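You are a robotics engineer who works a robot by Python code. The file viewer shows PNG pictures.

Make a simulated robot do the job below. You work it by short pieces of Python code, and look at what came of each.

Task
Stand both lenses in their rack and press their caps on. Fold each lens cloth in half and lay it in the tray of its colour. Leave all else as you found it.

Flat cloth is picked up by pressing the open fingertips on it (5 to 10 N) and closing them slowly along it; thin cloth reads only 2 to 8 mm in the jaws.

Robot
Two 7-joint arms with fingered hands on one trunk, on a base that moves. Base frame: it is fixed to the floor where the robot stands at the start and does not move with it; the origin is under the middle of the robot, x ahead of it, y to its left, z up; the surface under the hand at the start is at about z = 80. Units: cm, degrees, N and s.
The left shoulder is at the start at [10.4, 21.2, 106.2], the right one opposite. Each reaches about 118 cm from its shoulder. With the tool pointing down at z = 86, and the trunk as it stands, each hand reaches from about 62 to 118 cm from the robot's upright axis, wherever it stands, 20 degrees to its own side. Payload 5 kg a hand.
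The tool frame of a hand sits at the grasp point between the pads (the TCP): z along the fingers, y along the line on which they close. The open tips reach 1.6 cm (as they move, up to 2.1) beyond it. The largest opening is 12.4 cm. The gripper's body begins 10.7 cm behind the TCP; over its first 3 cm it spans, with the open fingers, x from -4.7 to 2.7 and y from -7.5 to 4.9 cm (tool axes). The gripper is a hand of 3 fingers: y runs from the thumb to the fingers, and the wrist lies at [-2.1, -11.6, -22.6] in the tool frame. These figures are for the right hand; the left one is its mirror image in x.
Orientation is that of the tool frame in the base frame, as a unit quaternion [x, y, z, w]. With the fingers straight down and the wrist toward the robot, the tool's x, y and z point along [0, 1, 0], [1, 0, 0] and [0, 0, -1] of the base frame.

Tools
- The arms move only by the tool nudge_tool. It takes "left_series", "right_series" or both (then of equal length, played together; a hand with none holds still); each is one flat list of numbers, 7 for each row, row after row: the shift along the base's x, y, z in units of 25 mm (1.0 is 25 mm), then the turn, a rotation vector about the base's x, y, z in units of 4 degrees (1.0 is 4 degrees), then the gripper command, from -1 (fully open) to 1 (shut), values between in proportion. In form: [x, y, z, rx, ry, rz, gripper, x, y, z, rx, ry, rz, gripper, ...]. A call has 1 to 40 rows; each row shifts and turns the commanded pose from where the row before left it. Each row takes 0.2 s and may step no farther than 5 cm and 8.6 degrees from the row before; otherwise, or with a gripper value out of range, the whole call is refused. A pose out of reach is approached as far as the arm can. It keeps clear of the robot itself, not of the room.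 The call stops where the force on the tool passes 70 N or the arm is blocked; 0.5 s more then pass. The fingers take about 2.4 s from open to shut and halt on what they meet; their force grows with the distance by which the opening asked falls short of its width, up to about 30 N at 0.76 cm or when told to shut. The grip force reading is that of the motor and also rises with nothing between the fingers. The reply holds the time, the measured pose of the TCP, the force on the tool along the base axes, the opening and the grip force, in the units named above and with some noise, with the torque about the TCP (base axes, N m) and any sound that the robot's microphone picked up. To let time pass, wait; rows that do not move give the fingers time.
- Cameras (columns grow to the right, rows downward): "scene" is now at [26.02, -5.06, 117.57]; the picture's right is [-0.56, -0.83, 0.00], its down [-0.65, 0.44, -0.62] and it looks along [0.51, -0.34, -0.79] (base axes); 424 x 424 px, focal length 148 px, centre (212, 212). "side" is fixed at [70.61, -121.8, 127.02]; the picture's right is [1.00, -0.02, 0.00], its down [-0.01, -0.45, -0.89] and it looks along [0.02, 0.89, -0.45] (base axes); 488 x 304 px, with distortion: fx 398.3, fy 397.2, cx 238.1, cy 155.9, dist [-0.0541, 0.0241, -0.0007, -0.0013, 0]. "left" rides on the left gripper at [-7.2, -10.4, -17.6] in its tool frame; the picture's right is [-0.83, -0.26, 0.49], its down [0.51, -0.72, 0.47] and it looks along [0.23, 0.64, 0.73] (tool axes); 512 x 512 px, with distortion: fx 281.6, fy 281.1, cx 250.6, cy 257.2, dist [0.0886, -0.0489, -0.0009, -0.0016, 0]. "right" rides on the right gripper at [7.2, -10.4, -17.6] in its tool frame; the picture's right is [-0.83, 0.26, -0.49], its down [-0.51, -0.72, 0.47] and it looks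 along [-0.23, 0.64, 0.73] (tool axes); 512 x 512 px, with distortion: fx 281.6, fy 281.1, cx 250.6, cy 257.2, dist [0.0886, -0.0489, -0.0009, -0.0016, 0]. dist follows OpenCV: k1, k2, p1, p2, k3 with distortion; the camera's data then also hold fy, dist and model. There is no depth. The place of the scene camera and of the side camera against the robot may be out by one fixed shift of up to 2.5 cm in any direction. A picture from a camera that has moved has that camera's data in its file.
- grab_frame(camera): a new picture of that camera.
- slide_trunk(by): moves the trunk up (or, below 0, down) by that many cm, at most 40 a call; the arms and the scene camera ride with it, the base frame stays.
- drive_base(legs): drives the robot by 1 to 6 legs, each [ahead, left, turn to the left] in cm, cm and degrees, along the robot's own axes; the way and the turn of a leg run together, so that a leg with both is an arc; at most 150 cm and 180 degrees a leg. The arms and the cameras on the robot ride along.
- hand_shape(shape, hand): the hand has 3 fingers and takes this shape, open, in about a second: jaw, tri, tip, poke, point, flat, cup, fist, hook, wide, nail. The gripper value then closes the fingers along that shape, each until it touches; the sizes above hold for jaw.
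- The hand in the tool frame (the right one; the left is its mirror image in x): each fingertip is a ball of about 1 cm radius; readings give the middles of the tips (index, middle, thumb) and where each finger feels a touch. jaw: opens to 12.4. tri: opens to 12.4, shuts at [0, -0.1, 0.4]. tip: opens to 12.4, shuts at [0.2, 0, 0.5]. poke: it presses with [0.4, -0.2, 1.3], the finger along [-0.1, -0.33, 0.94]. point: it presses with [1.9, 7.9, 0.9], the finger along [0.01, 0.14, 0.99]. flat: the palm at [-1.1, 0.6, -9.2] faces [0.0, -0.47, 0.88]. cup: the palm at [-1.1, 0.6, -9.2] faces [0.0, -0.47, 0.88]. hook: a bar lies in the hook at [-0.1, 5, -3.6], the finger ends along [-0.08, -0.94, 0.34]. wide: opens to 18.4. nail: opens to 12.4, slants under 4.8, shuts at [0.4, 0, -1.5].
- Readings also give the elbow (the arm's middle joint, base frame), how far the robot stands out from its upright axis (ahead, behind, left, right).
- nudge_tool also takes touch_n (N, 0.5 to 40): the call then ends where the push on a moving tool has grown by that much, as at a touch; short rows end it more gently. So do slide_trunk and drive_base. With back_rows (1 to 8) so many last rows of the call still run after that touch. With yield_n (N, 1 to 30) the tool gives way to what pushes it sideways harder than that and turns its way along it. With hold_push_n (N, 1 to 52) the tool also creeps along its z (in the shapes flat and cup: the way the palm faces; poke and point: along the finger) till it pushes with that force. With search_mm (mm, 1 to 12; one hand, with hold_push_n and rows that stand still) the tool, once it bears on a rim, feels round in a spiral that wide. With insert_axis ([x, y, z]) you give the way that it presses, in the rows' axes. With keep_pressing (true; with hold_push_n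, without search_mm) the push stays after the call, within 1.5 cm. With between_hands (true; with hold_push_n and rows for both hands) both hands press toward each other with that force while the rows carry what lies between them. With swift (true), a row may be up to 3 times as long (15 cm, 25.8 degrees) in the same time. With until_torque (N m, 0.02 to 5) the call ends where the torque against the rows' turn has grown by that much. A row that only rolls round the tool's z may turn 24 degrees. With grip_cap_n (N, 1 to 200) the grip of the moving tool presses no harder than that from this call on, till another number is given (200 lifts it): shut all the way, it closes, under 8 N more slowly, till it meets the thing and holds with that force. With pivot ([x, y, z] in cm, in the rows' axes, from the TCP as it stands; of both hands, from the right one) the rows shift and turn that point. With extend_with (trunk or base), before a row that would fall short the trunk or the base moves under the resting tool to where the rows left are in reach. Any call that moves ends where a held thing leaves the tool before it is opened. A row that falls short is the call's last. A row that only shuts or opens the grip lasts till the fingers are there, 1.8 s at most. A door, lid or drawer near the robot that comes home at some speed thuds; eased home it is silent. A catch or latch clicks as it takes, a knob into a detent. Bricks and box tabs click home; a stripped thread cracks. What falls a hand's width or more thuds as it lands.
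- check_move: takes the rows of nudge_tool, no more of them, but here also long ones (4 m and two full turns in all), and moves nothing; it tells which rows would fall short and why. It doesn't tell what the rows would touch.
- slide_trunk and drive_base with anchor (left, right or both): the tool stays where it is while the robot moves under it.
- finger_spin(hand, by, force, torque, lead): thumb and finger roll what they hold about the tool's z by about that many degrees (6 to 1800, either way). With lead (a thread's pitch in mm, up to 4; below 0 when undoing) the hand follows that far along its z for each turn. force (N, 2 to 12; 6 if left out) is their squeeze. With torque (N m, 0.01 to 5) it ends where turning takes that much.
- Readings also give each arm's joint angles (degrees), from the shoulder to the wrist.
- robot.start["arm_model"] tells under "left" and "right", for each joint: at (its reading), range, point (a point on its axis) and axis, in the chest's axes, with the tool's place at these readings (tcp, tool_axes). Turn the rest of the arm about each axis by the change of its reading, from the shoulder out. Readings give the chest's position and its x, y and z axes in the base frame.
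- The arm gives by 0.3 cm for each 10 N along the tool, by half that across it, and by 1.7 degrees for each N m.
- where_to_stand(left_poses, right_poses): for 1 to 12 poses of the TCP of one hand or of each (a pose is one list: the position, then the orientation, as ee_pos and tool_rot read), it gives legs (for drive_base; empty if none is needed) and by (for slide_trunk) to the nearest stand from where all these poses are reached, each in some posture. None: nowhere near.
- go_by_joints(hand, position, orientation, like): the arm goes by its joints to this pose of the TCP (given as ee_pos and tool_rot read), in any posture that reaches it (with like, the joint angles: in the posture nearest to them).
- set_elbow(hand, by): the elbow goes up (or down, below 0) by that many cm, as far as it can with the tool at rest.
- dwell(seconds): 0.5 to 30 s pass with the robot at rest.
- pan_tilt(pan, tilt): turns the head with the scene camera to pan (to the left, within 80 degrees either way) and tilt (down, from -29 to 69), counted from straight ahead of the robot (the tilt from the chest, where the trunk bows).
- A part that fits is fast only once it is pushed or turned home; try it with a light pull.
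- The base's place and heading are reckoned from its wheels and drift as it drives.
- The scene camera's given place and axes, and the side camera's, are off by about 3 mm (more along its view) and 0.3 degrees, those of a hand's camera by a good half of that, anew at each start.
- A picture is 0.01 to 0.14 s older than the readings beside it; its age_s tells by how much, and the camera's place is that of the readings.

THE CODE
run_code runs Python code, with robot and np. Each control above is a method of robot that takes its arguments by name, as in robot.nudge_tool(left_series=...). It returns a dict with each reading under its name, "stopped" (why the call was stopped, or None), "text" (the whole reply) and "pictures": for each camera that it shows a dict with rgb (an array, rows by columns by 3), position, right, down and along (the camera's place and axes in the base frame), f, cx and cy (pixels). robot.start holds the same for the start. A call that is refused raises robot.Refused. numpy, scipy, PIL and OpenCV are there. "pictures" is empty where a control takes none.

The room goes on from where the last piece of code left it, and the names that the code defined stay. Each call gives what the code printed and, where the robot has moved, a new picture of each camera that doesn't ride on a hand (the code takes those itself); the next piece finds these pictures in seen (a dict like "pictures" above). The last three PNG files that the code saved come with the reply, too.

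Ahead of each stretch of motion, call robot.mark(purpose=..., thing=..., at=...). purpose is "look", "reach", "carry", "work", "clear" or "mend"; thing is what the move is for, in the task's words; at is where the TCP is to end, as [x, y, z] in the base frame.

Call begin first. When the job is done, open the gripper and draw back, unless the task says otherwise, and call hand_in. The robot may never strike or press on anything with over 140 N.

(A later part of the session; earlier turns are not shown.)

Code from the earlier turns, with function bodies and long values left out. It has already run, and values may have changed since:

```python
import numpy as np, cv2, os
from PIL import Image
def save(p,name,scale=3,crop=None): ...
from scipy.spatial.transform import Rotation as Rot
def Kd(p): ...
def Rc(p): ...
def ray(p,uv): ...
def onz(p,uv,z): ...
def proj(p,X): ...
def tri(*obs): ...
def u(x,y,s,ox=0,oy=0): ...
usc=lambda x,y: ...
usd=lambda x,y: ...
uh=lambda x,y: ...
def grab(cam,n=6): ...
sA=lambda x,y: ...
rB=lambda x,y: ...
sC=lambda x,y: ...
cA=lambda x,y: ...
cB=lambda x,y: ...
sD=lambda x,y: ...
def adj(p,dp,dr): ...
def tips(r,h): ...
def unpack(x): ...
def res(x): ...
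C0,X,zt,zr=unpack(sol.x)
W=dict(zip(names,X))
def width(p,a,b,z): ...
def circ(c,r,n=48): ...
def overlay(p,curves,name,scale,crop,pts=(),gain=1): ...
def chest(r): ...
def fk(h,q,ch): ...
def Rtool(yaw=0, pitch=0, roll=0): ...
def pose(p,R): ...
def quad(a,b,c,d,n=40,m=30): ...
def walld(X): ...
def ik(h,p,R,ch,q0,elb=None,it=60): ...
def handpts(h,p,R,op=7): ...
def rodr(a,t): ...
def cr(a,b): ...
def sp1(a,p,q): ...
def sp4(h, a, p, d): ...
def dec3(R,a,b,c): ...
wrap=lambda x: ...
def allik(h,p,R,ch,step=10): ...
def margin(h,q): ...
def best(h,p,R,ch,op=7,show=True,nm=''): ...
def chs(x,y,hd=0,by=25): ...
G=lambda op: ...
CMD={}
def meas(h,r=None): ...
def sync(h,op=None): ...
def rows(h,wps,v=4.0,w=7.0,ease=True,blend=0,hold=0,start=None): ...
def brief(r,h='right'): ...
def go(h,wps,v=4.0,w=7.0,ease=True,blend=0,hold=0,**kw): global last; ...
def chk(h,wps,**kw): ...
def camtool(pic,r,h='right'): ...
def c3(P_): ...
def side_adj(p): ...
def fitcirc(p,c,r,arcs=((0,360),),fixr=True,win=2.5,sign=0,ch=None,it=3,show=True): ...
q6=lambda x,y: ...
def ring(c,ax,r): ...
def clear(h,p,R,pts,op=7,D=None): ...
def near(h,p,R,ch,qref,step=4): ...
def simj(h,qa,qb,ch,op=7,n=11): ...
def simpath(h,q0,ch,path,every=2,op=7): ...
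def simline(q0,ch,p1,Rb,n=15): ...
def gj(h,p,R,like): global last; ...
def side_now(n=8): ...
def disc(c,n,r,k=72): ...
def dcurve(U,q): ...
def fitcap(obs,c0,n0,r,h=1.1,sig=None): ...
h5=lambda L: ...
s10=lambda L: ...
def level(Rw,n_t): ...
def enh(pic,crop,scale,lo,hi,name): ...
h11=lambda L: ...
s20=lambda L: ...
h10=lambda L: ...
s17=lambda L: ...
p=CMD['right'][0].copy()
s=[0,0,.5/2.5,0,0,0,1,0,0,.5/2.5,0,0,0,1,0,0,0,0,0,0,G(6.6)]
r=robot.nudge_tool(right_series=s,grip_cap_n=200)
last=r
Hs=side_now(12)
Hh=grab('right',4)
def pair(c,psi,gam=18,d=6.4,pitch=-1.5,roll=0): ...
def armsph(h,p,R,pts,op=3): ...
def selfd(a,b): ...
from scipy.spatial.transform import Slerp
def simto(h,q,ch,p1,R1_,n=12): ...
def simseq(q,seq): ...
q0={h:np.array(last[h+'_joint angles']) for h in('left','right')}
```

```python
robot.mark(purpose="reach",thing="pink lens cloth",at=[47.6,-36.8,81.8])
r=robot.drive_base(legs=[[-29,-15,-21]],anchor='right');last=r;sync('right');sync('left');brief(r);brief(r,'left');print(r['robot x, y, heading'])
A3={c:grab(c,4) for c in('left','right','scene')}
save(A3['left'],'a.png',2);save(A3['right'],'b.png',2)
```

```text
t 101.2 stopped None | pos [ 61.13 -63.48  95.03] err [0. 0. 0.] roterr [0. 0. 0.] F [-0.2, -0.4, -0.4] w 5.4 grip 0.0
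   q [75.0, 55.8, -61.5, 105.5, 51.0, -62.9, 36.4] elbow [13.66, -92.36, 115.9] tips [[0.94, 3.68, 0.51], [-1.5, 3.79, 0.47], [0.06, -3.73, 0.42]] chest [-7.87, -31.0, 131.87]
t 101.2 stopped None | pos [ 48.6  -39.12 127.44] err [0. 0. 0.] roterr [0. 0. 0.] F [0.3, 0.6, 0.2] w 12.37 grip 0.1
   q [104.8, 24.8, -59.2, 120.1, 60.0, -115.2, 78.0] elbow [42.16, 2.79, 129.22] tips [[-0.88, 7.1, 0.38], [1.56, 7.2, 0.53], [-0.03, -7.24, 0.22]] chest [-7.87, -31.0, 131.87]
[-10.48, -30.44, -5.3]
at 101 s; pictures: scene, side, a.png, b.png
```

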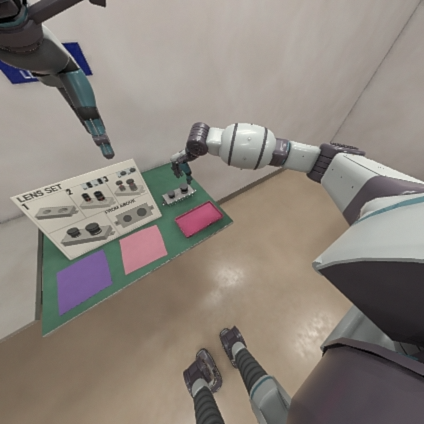

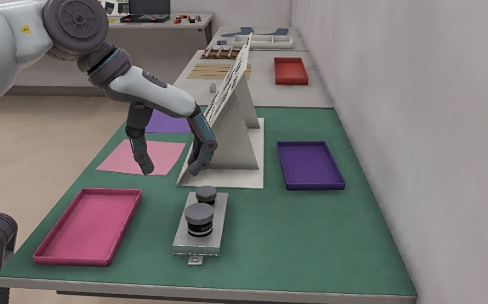

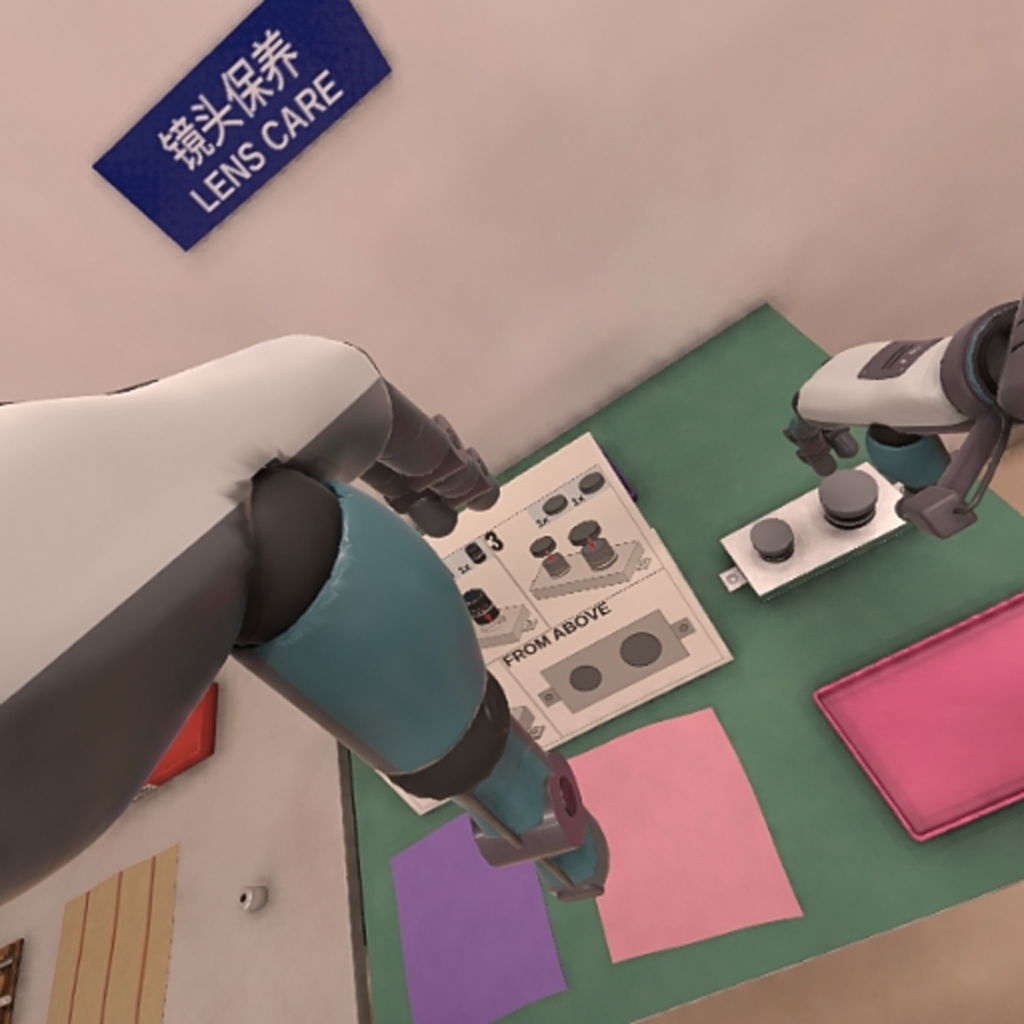

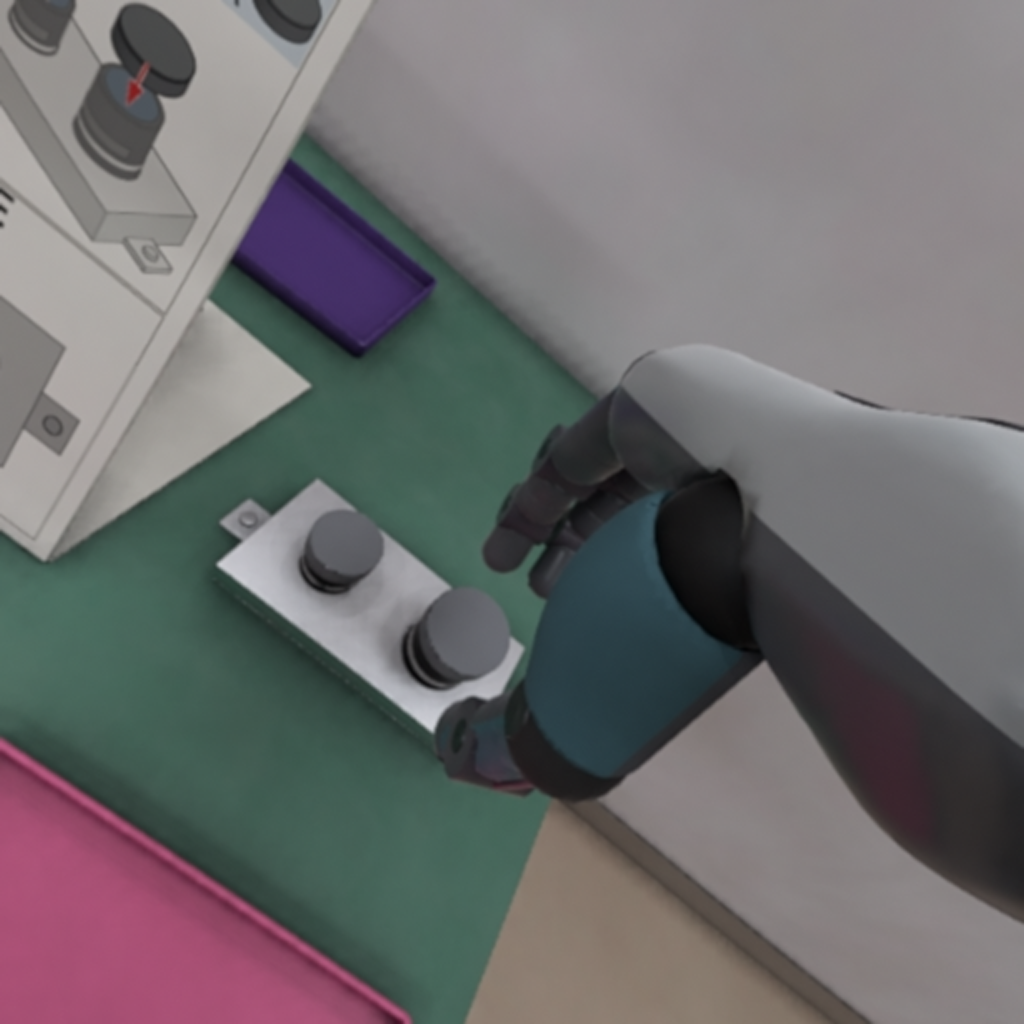

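```python
L3=A3['left'];R3=A3['right']
pr=[(R3,'rk1',(217,566),82.45),(R3,'rk2',(319,479),82.45),(R3,'rk3',(524,649),82.45),(R3,'bbase',(312,385),80.42),(L3,'rk1',(759,596),82.45),(L3,'rk2',(720,541),82.45),(L3,'pi_fr',(711,708),80.2),(L3,'pi_nr',(803,916),80.2),(L3,'pi_nl',(612,963),80.2),(L3,'pu_fl',(390,859),80.2),(L3,'pu_nr',(567,989),80.2),(L3,'tr_fl',(813,694),81.75),(L3,'tr_nl',(917,840),81.75)]
for pic,n,uv,z in pr: print(n,onz(pic,uh(*uv),z)-W[n])
def mask(pic,col):
    im=pic['rgb'].astype(float);r,g,b=im[...,0],im[...,1],im[...,2]
    return (r>1.25*g)&(b>g*.98) if col=='pink' else (b>1.3*g)&(r>1.05*g)
def top(pic,x0,x1,y0,y1,z=80.2,s=20):
    ys,xs=np.meshgrid(np.linspace(y1,y0,int((y1-y0)*s)),np.linspace(x1,x0,int((x1-x0)*s)))
    X=np.c_[xs.ravel(),ys.ravel(),np.full(xs.size,z)];U=proj(pic,X).astype(np.float32).reshape(*xs.shape,2)
    im=cv2.remap(pic['rgb'],U[...,0],U[...,1],cv2.INTER_CUBIC)
    im=np.ascontiguousarray(im)
    for x in np.arange(np.ceil(x0/5)*5,x1,5):
        j=int((x1-x)*s);cv2.line(im,(0,j),(12,j),(255,255,0),1);cv2.putText(im,str(int(x)),(14,j+4),0,.45,(255,255,0),1)
    for y in np.arange(np.ceil(y0/5)*5,y1,5):
        i=int((y1-y)*s);cv2.line(im,(i,0),(i,12),(255,255,0),1);cv2.putText(im,str(int(y)),(i-12,26),0,.45,(255,255,0),1)
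    return im
Image.fromarray(top(L3,34,64,-46,8)).save('a.png')
Image.fromarray(top(C0['scene'],34,64,-46,8)).save('b.png')
```

```text
rk1 [-0.32 -0.31  0.01]
rk2 [-0.25 -0.31 -0.  ]
rk3 [-0.42 -0.12  0.  ]
bbase [-0.19 -0.26 -0.01]
rk1 [-0.06 -0.07  0.01]
rk2 [-0.14 -0.08 -0.  ]
pi_fr [-0.03  0.04 -0.06]
pi_nr [-0.    0.06 -0.02]
pi_nl [0.32 0.04 0.  ]
pu_fl [ 0.31  0.2  -0.04]
pu_nr [0.15 0.21 0.  ]
tr_fl [-0.04  0.01 -0.01]
tr_nl [ 0.01 -0.19  0.14]
at 101 s; pictures: a.png, b.png
```

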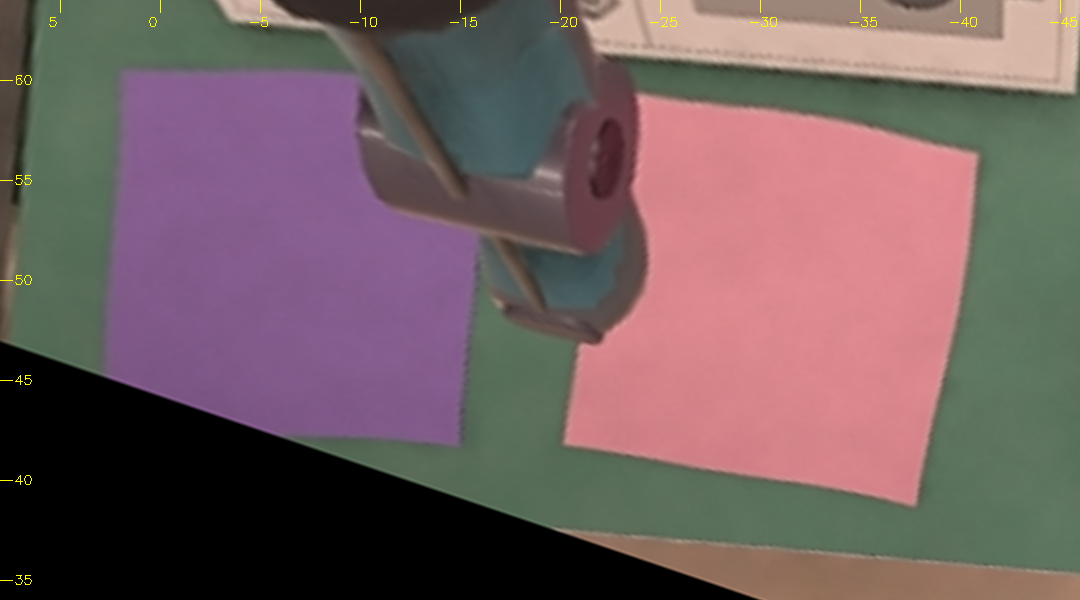

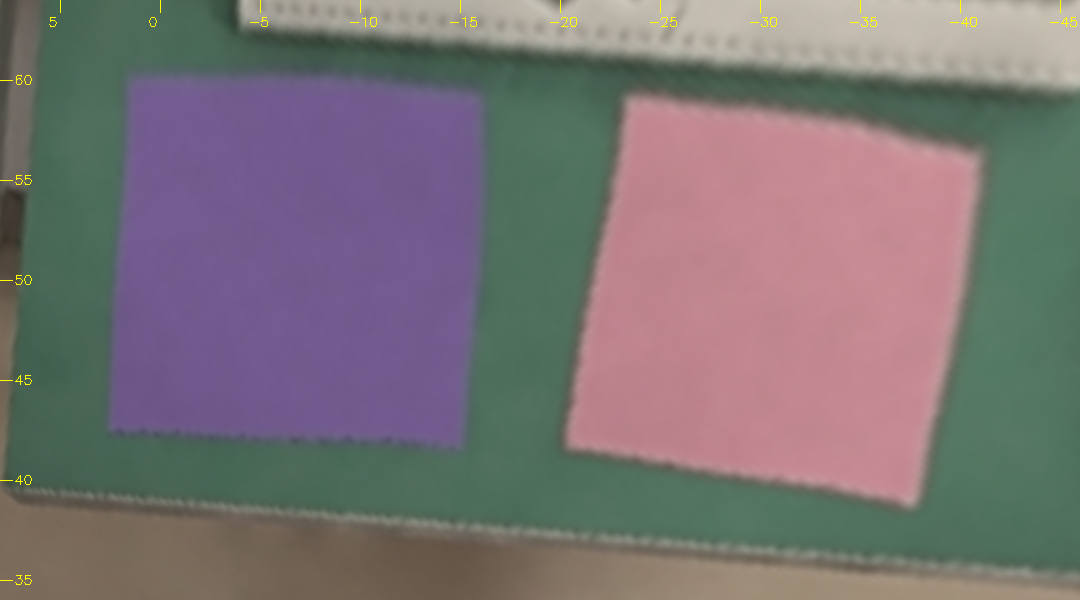

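```python
D1=np.array([-.12,-.1,0])
def rows2(wps,v=4.,w=7.,ease=True,blend=0,hold=0):
    """wps: list of (pairdict or None, opening or None)"""
    H=('left','right');st={h:[[np.array(CMD[h][0],float),CMD[h][1],CMD[h][2]]] for h in H}
    for P2,o in wps:
        for h in H:
            a=st[h][-1];p,R=(P2[h] if P2 and h in P2 else (a[0],a[1]));oo=o[h] if isinstance(o,dict) else o
            st[h].append([np.array(p,float),a[1] if R is None else R,a[2] if oo is None else oo])
    vs=np.broadcast_to(v,len(wps));T=[0]
    for i in range(len(wps)):
        T.append(T[-1]+max(max(np.linalg.norm(st[h][i+1][0]-st[h][i][0])/vs[i],np.degrees(Rot.from_matrix(st[h][i+1][1]@st[h][i][1].T).magnitude())/w,abs(st[h][i+1][2]-st[h][i][2])/1.5,1e-3) for h in H))
    n=max(1,int(np.ceil(T[-1]-1e-6)))
    if ease and n>=3:
        d=np.r_[.4,.8,np.ones(n-2),.7,.3];ts=np.cumsum(d)/d.sum()*T[-1]
    else: ts=np.arange(1,n+1)/n*T[-1]
    ts=np.minimum(ts,T[-1]);out={};rows2.path={}
    for h in H:
        ps=np.array([s[0] for s in st[h]]);sl=Slerp(T,Rot.from_matrix(np.array([s[1] for s in st[h]])));os_=[s[2] for s in st[h]]
        at=lambda t:np.array([np.interp(t,T,ps[:,k]) for k in range(3)])
        o_=[];pp,Rp=st[h][0][:2];path=[]
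        for t in ts:
            b=min(blend,t,T[-1]-t);p=np.mean([at(t+x) for x in np.linspace(-b,b,9)],0) if b>0 else at(t)
            R=sl(t).as_matrix();o=np.interp(t,T,os_)
            o_+=[*((p-pp)/2.5),*(np.degrees(Rot.from_matrix(R@Rp.T).as_rotvec())/4),G(o)];pp,Rp=p,R;path.append((p,R,o))
        o_+=[0,0,0,0,0,0,G(os_[-1])]*hold;out[h+'_series']=[float(x) for x in o_];rows2.path[h]=path
    return out,{h:st[h][-1] for h in H}
def sim2(every=3):
    q={h:np.array(last[h+'_joint angles'],float) for h in('left','right')};ch=chest(last);n=len(rows2.path['left'])
    for i in range(n):
        S_={};txt=''
        for h in q:
            p,R,o=rows2.path[h][i];q[h],e,pts=ik(h,p,R,ch,q[h],None,25);S_[h]=armsph(h,p,R,pts,max(o,2));txt+=f' {h[0]} {np.round(p,1)} {np.round(q[h]).astype(int)} e{e:.1f} {clear(h,p,R,pts,max(o,2))[:2]}'
        if i%every==0 or i==n-1: print(txt,'self',round(selfd(S_['left'],S_['right']),1))
def go2(wps,v=4.,w=7.,ease=True,blend=0,hold=0,**kw):
    global last
    s,c=rows2(wps,v,w,ease,blend,hold);r=robot.nudge_tool(**s,**kw);last=r
    for h in c: CMD[h]=c[h]
    brief2(r)
    if r['stopped'] or 'hold_push_n' in kw: sync('left');sync('right')
    return r
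def brief2(r):
    print('t',r['clock'],'stopped',r['stopped'])
    for h in('left','right'):
        p,R=meas(h,r);print(' ',h,p,'err',p-CMD[h][0],'F',r[h+'_force'],'w',r[h+'_gripper_width'],'grip',r[h+'_finger_force'],'q',np.round(r[h+'_joint angles']).astype(int));print('     tips',r[h+'_fingertips'],'touch',r.get(h+'_touch'))
    known=('clock','left_','right_','trunk travel','robot x','stands out','chest ','head pan','right joints','left joints')
    for l in r['text'].split('\n'):
        if not l.startswith(known) or 'mean' in l: print('   >',l)
pc_=np.array([49.1,-30.75,0]);PSI=-9.4;GAM=21;DD=7.0
Ph=pair(pc_+[0,0,85.5],PSI,GAM,DD,-1.5);Pm=pair(pc_+[0,0,92],PSI,GAM,DD+3,-1.5)
Pm['left']=(Pm['left'][0]+[0,0,4],Pm['left'][1])
way=[(Pm,4),(Ph,3.6)]
s,c=rows2(way,v=[3.8,2.5],blend=1);sim2(2);print(robot.check_move(**s)['text'])
```

```text
l [ 48.7 -38.4 126.2] [ 104   26  -59  121   60 -114   77] e0.0 (25.8, 35.8) r [ 60.6 -62.5  94.9] [ 75  56 -62 107  50 -63  37] e0.0 (13.5, 27.5) self 19.3
 l [ 49.1 -35.  120.3] [  98   33  -60  126   56 -107   72] e0.0 (22.5, 37.4) r [ 58.  -58.3  94.3] [ 73  55 -62 112  46 -66  42] e0.0 (10.2, 27.1) self 16.6
 l [ 49.5 -31.3 113.9] [ 91  41 -62 129  53 -97  65] e0.0 (19.8, 37.8) r [ 55.2 -53.6  93.7] [ 72  53 -64 117  42 -69  48] e0.0 (8.0, 27.3) self 15.4
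 l [ 50.  -27.5 107.5] [ 84  48 -63 131  49 -86  57] e0.0 (17.3, 36.9) r [ 52.4 -48.9  93.1] [ 71  50 -65 121  37 -72  52] e0.0 (8.4, 28.2) self 15.1
 l [ 50.4 -23.8 101. ] [ 78  55 -65 130  47 -74  50] e0.0 (14.7, 33.9) r [ 49.6 -44.3  92.5] [ 70  47 -67 125  33 -76  56] e0.0 (10.2, 29.8) self 12.6
 l [ 50.6 -21.4  95. ] [ 73  59 -67 127  44 -64  44] e0.0 (12.2, 30.5) r [ 47.7 -40.5  91.2] [ 69  43 -69 126  29 -79  59] e0.0 (11.7, 30.9) self 10.5
 l [ 50.5 -22.5  90.2] [ 69  57 -69 125  39 -62  45] e0.0 (10.0, 28.3) r [ 47.7 -39.   88.4] [ 67  41 -70 124  26 -78  59] e0.0 (10.4, 29.6) self 7.6
 l [ 50.3 -23.6  86.2] [ 66  54 -70 122  34 -60  47] e0.0 (8.2, 26.4) r [ 47.9 -37.9  85.9] [ 66  40 -72 122  23 -76  60] e0.0 (9.2, 28.3) self 5.1
 l [ 50.2 -23.8  85.5] [ 66  54 -71 122  33 -60  47] e0.0 (7.9, 26.1) r [ 48.  -37.7  85.5] [ 65  39 -72 122  23 -76  60] e0.0 (9.0, 28.1) self 4.7
every row is in reach
left fingertips at the last pose, as now bent (base frame): [[55.9, -28.2, 85.3], [57.3, -26.1, 85.2], [44.0, -20.2, 85.1]]
right fingertips at the last pose, as now bent (base frame): [[51.5, -36.0, 85.1], [52.0, -38.4, 85.1], [44.3, -38.4, 85.0]]
at 101 s; pictures: scene, side
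```

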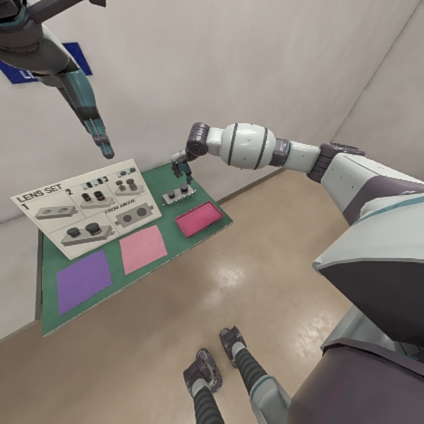

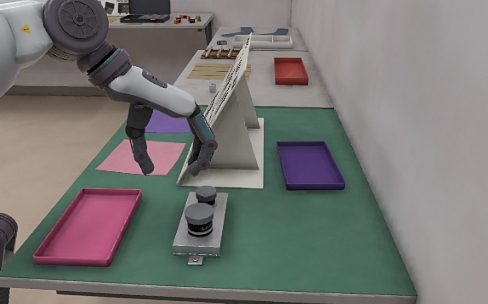

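```python
robot.mark(purpose="reach",thing="pink lens cloth",at=[48.0,-37.7,81.8])
go2(way,v=[3.8,2.5],blend=1)
A4={c:grab(c,4) for c in('left','right')}
save(A4['left'],'a.png',2);save(A4['right'],'b.png',2)
im=np.hstack([top(A4['left'],34,64,-46,-16),top(A4['right'],34,64,-46,-16)]);Image.fromarray(im).save('c.png')
```

```text
t 104.8 stopped None
  left [ 50.47 -23.97  85.42] err [ 0.23 -0.13 -0.08] F [-0.1, -0.5, -0.2] w 3.72 grip 0.0 q [ 78  55 -86 122  33 -55  54]
     tips [[-0.81, 2.81, 0.53], [1.52, 2.71, 0.45], [0.04, -2.92, 0.31]] touch None
  right [ 48.02 -37.45  85.52] err [0.06 0.21 0.02] F [0.7, -0.2, 0.2] w 3.58 grip 0.1 q [ 65  39 -72 122  22 -76  60]
     tips [[0.81, 2.74, 0.55], [-1.52, 2.77, 0.5], [-0.04, -2.91, 0.33]] touch None
at 105 s; pictures: scene, side, a.png, b.png, c.png
```

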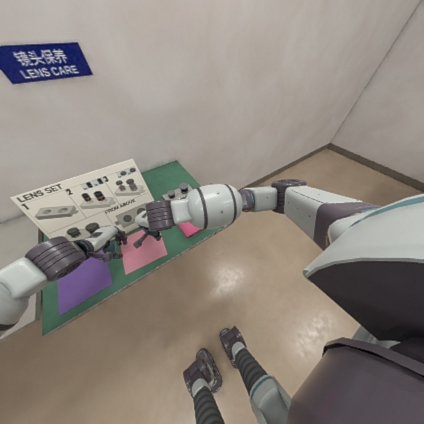

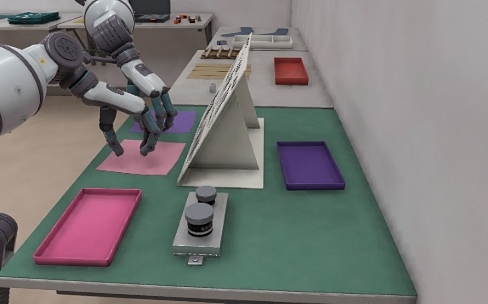

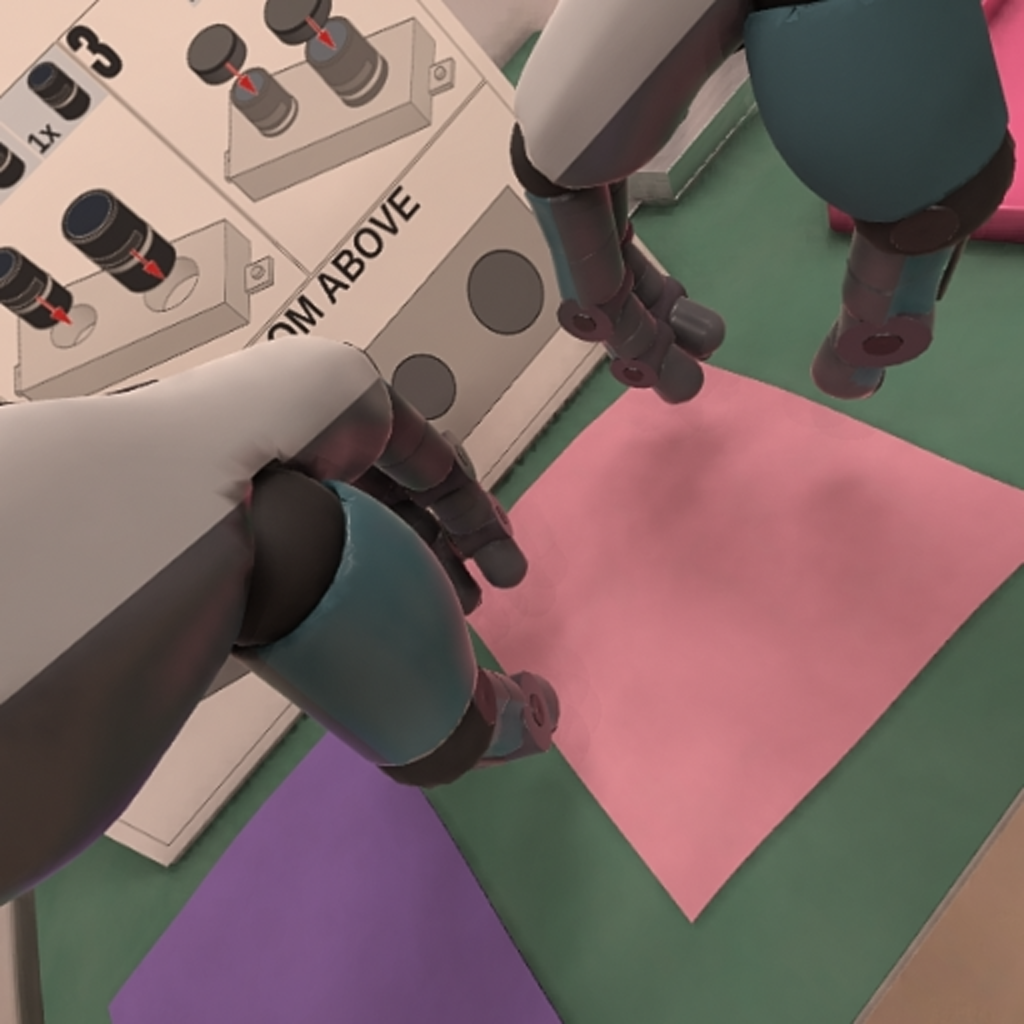

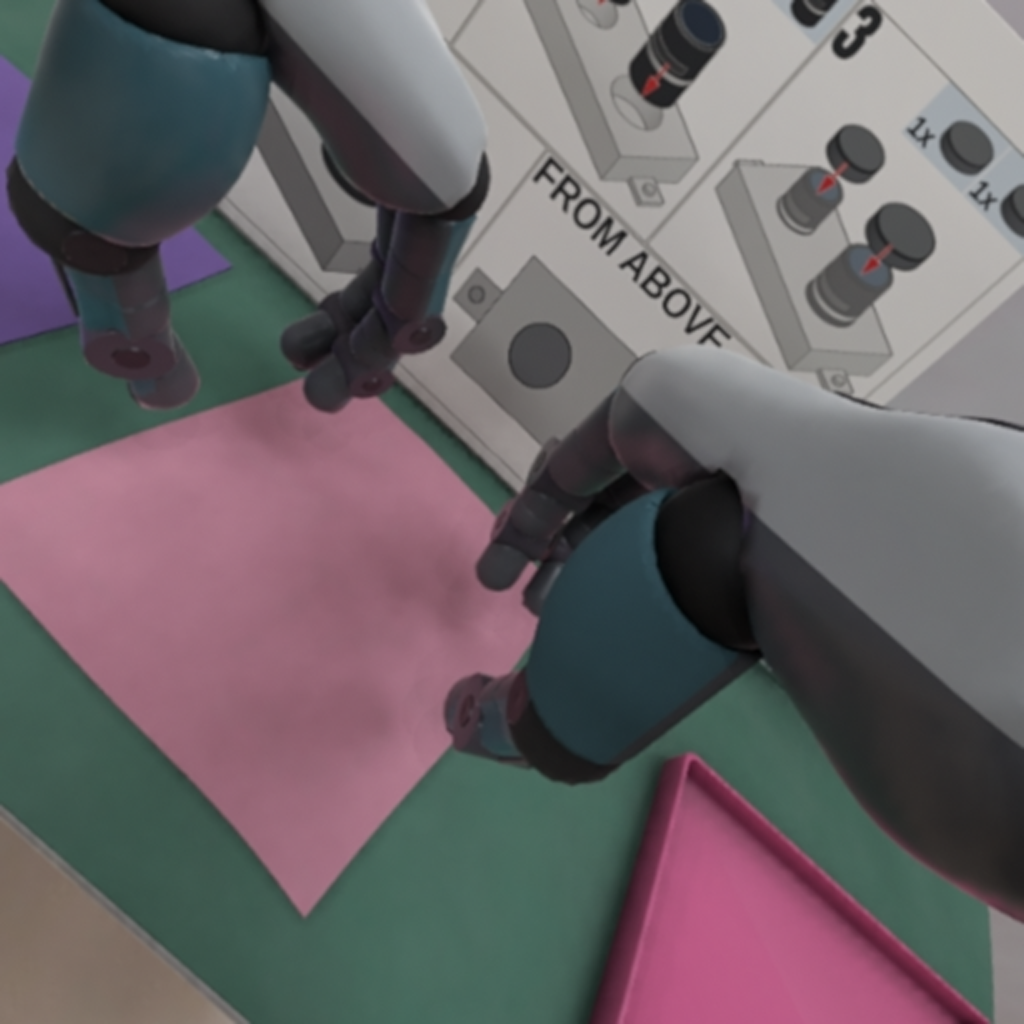

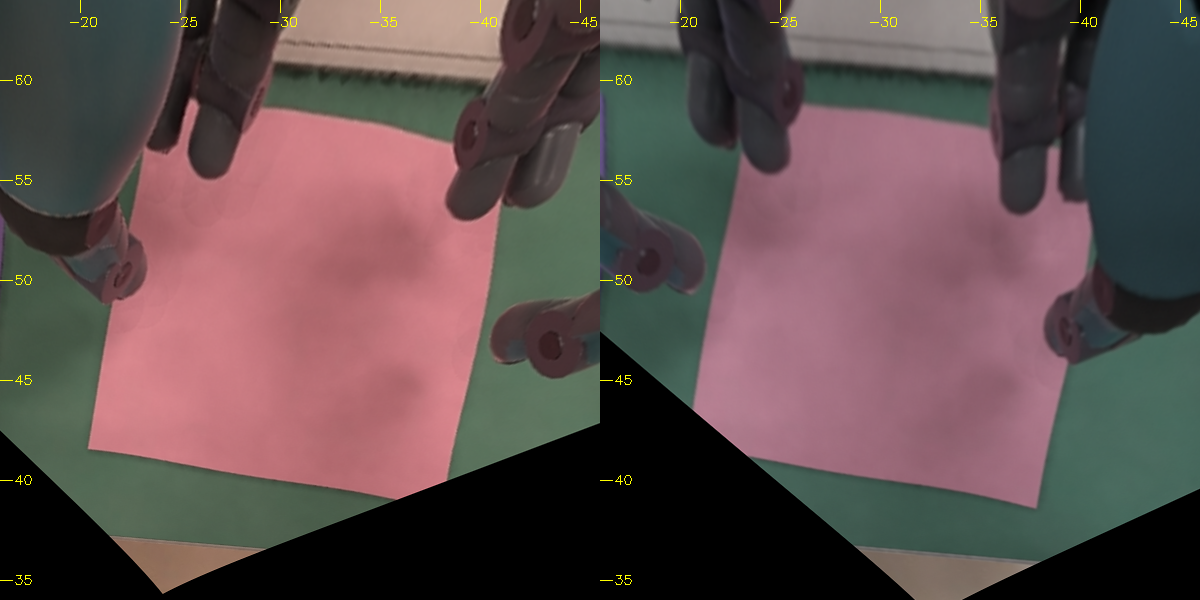

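```python
P2={'left':(CMD['left'][0]+[-.1,0,-3.3],None),'right':(CMD['right'][0]+[.05,-.1,-3.3],None)}
go2([(P2,3.6)],v=1.3,ease=False)
go2([(None,3.6)],ease=False,hold=5,hold_push_n=6)
Hs=side_now(4);save(Hs,'b.png',8,(70,100,210,200))
```

```text
t 105.9 stopped None
  left [ 50.31 -24.    81.94] err [ 0.17 -0.16 -0.26] F [-0.3, 0.6, 0.5] w 3.72 grip 0.1 q [ 76  54 -86 119  30 -53  55]
     tips [[-0.81, 2.81, 0.53], [1.52, 2.71, 0.45], [0.04, -2.92, 0.31]] touch None
  right [ 48.1  -37.77  82.11] err [ 0.09 -0.01 -0.09] F [1.2, -0.1, 0.2] w 3.58 grip 0.0 q [ 63  39 -73 119  20 -73  60]
     tips [[0.81, 2.74, 0.55], [-1.52, 2.77, 0.5], [-0.04, -2.91, 0.33]] touch None
t 107.7 stopped None
  left [ 50.25 -23.94  81.74] err [ 0.11 -0.1  -0.46] F [-0.6, -1.3, 8.3] w 3.59 grip 0.1 q [ 75  54 -86 119  30 -53  55]
     tips [[-0.81, 2.81, 0.53], [1.52, 2.71, 0.45], [-0.08, -2.83, 0.37]] touch [None, None, [-0.48, -3.32, 1.76]]
  right [ 48.16 -37.78  81.76] err [ 0.15 -0.02 -0.44] F [-0.1, -0.5, 5.4] w 3.66 grip 0.1 q [ 63  39 -73 118  20 -73  60]
     tips [[0.81, 2.74, 0.55], [-1.52, 2.77, 0.5], [0.06, -2.9, 0.33]] touch None
   > left_mean force: [-0.2, 0.03, 4.78]
   > right_mean force: [-0.06, -0.03, 3.83]
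at 108 s; pictures: scene, side, b.png
```

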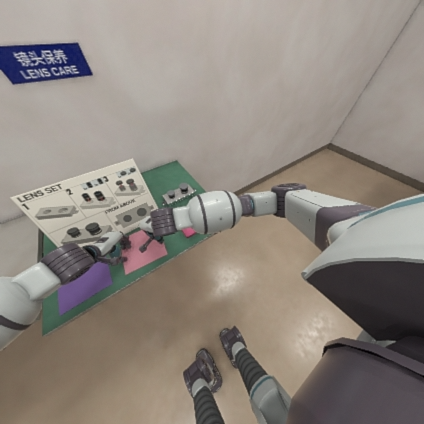

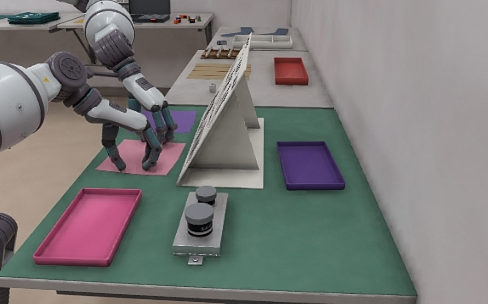

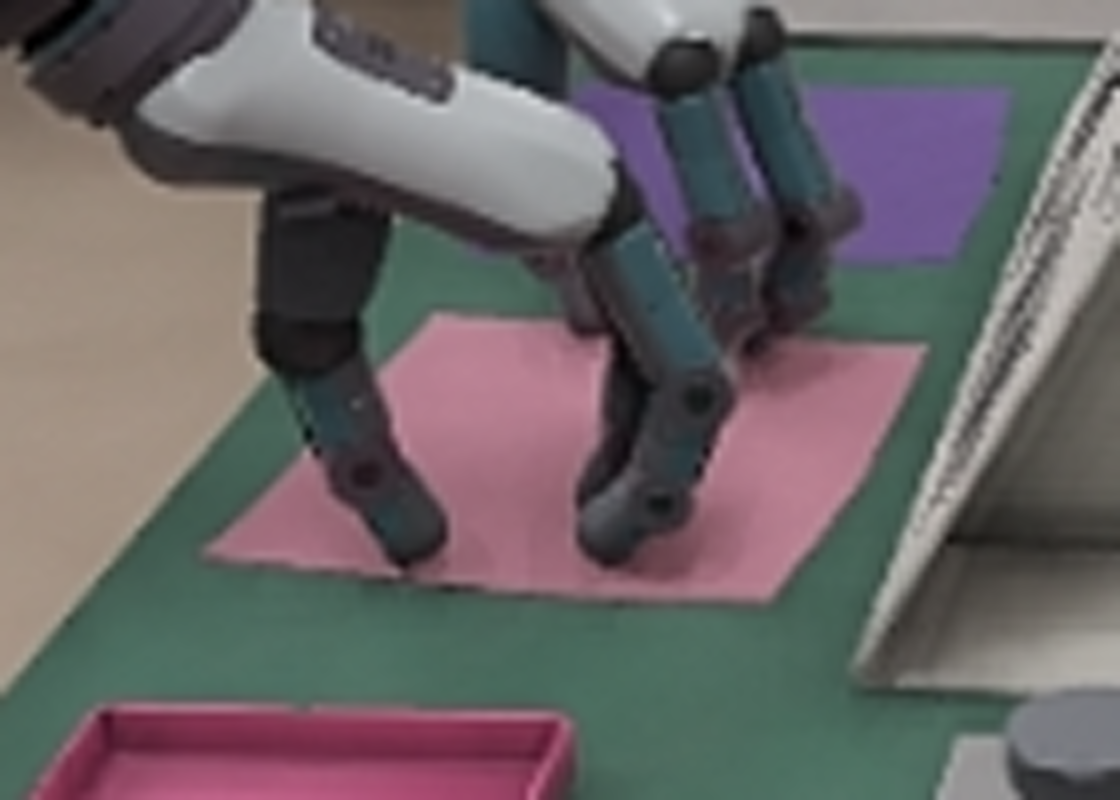

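```python
for h in('left','right'):
    p,R=meas(h);F=R.T@np.array(last[h+'_force']);T=R.T@np.array(last[h+'_wrist_torque'])
    print(h,'F tool',F,'T tool',T,'cop y',100*T[0]/F[2],'cop x',-100*T[1]/F[2],'R z row',R[2])
A4={c:grab(c,4) for c in('left','right')}
save(A4['left'],'a.png',4,(200,130,512,420));save(A4['right'],'b.png',4,(0,130,312,420))
```

```text
left F tool [-1.45  0.32 -8.29] T tool [ 0.24  0.03 -0.04] cop y -2.890780189311321 cop x 0.4105589215795915 R z row [-0.    0.02 -1.  ]
right F tool [-0.48 -0.07 -5.4 ] T tool [ 0.2  -0.02 -0.06] cop y -3.667119423961553 cop x -0.3534319746876362 R z row [-0.    0.02 -1.  ]
at 108 s; pictures: a.png, b.png
```

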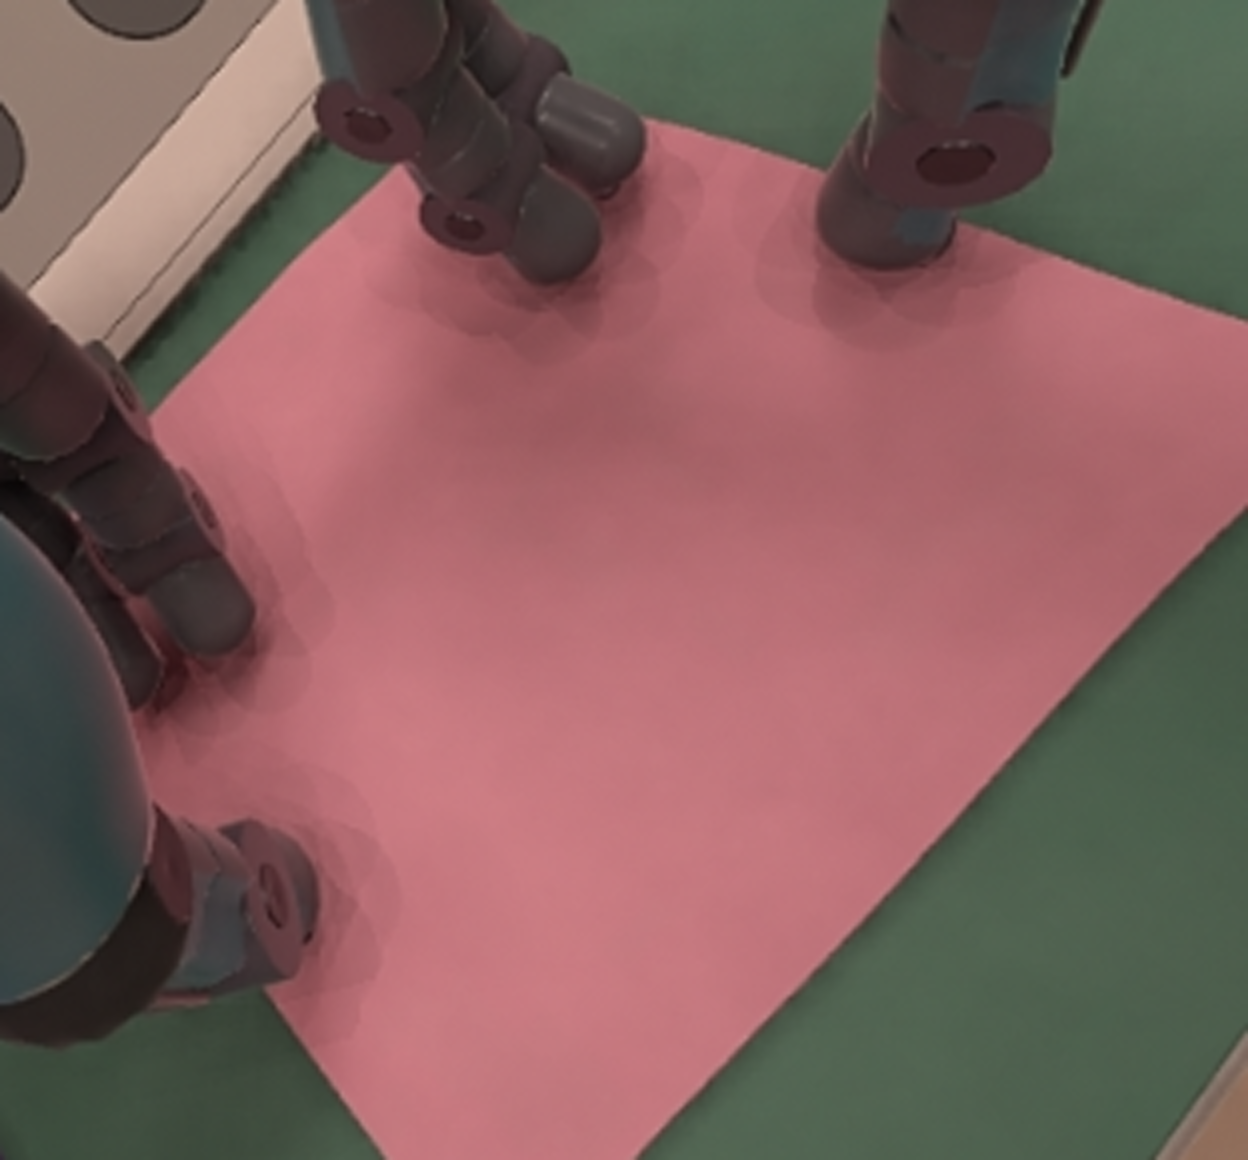

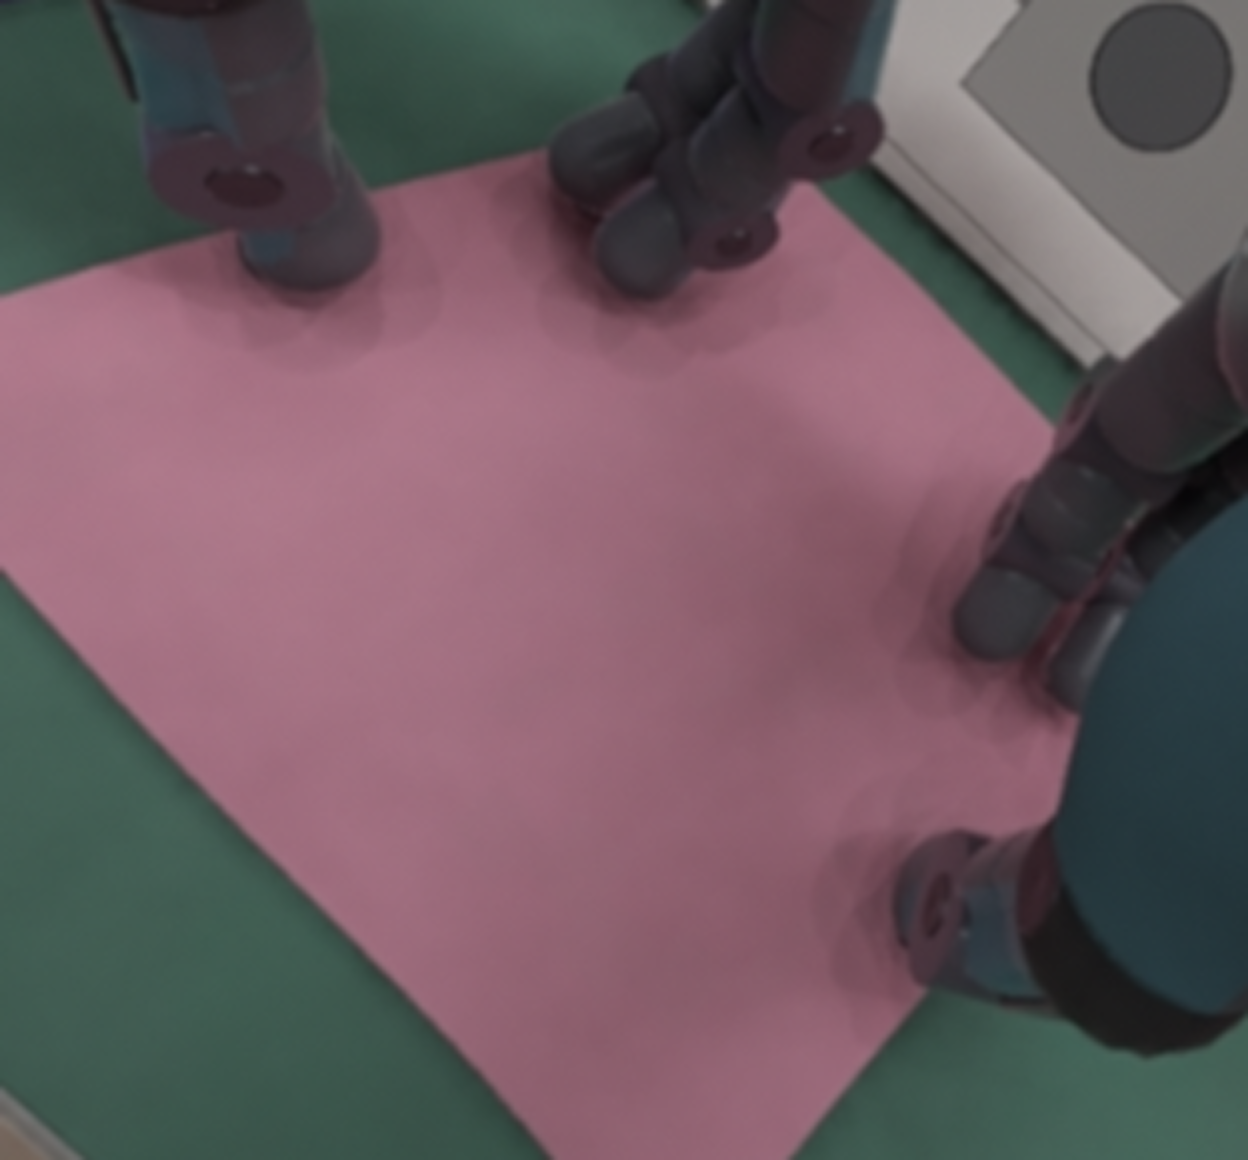

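```python
def pitched(a): return {h:(CMD[h][0],CMD[h][1]@Rot.from_euler('x',a,degrees=True).as_matrix()) for h in('left','right')}
def cop():
    for h in('left','right'):
        p,R=meas(h);F=R.T@np.array(last[h+'_force']);T=R.T@np.array(last[h+'_wrist_torque'])
        print(h,'F tool',F,'T tool',T,'cop y',round(100*(T[0]+1.6e-2*F[1])/F[2],2),'R z row',np.round(R[2],3))
go2([(pitched(2.0),3.6)],w=1.,ease=False,hold=3,hold_push_n=6);cop()
```

```text
t 109.2 stopped None
  left [ 50.29 -23.99  81.8 ] err [ 0.04 -0.05  0.06] F [1.2, -0.2, 6.5] w 3.69 grip 0.1 q [ 76  54 -86 119  31 -54  54]
     tips [[-0.81, 2.81, 0.53], [1.51, 2.74, 0.52], [-0.05, -3.01, 0.38]] touch [[-1.32, 2.89, 1.7], None, None]
  right [ 48.13 -37.7   81.77] err [-0.03  0.08  0.01] F [1.3, 0.7, 5.8] w 3.52 grip 0.1 q [ 64  38 -73 118  22 -74  59]
     tips [[0.88, 2.75, 0.51], [-1.52, 2.77, 0.5], [0.04, -2.96, 0.4]] touch None
   > left_mean force: [0.95, -0.56, 4.65]
   > right_mean force: [0.64, 0.64, 5.49]
left F tool [ 0.44  1.14 -6.5 ] T tool [-0.14 -0.04 -0.02] cop y 1.9 R z row [ 0.  0. -1.]
right F tool [ 0.39  1.38 -5.81] T tool [ 0.05  0.04 -0.02] cop y -1.28 R z row [-0.01 -0.01 -1.  ]
at 109 s; pictures: scene, side
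```

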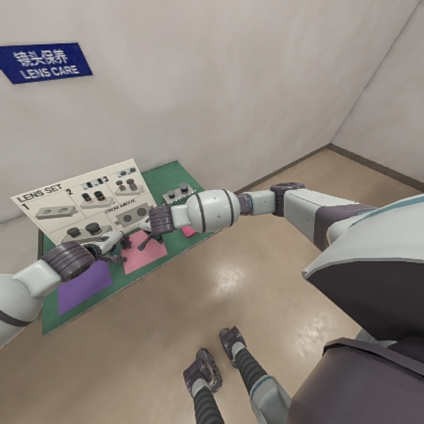

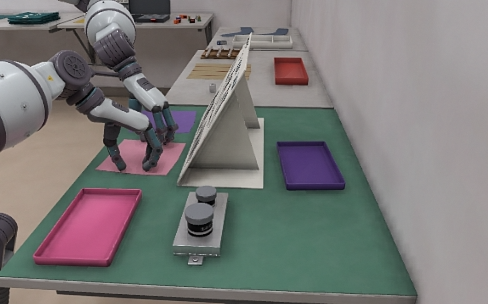

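```python
print(last['clock'],CMD['left'][0],CMD['right'][0],CMD['left'][2])
robot.mark(purpose="work",thing="pink lens cloth",at=[48.1,-37.7,81.8])
s=[]
for o in np.linspace(3.6,0,10)[1:]: s+=[0,0,0,0,0,0,G(o)]
s+=[0,0,0,0,0,0,1]*3
r=robot.nudge_tool(left_series=s,right_series=s,hold_push_n=5);last=r;brief2(r);sync('left',0);sync('right',0)
A4={c:grab(c,4) for c in('left','right')}
save(A4['left'],'a.png',3,(200,130,512,480));save(A4['right'],'b.png',3,(0,130,312,480))
Hs=side_now(4);save(Hs,'c.png',8,(70,100,210,200))
```

```text
109.2 [ 50.29 -23.99  81.8 ] [ 48.13 -37.7   81.77] 3.6
t 110.5 stopped stopped in row 2 (left hand): the held thing left the tool; the commanded pose is now the measured one
  left [ 50.19 -23.82  81.77] err [-0.1   0.17 -0.03] F [-2.3, 0.6, 5.7] w 2.51 grip 0.2 q [ 76  54 -86 119  31 -54  54]
     tips [[-0.8, 2.28, 0.49], [1.6, 2.26, 0.48], [0.06, -2.32, 0.33]] touch None
  right [ 48.15 -37.72  81.66] err [ 0.02 -0.02 -0.11] F [0.7, 0.1, 2.4] w 2.62 grip 0.0 q [ 64  38 -73 118  22 -74  59]
     tips [[0.86, 2.11, 0.39], [-1.49, 2.3, 0.4], [-0.02, -2.2, 0.28]] touch None
   > left_mean force: [1.04, -0.61, 1.99]
   > right_mean force: [0.26, 1.19, 2.07]
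   > stopped in row 2 (left hand): the held thing left the tool; the commanded pose is now the measured one
at 111 s; pictures: scene, side, a.png, b.png, c.png
```

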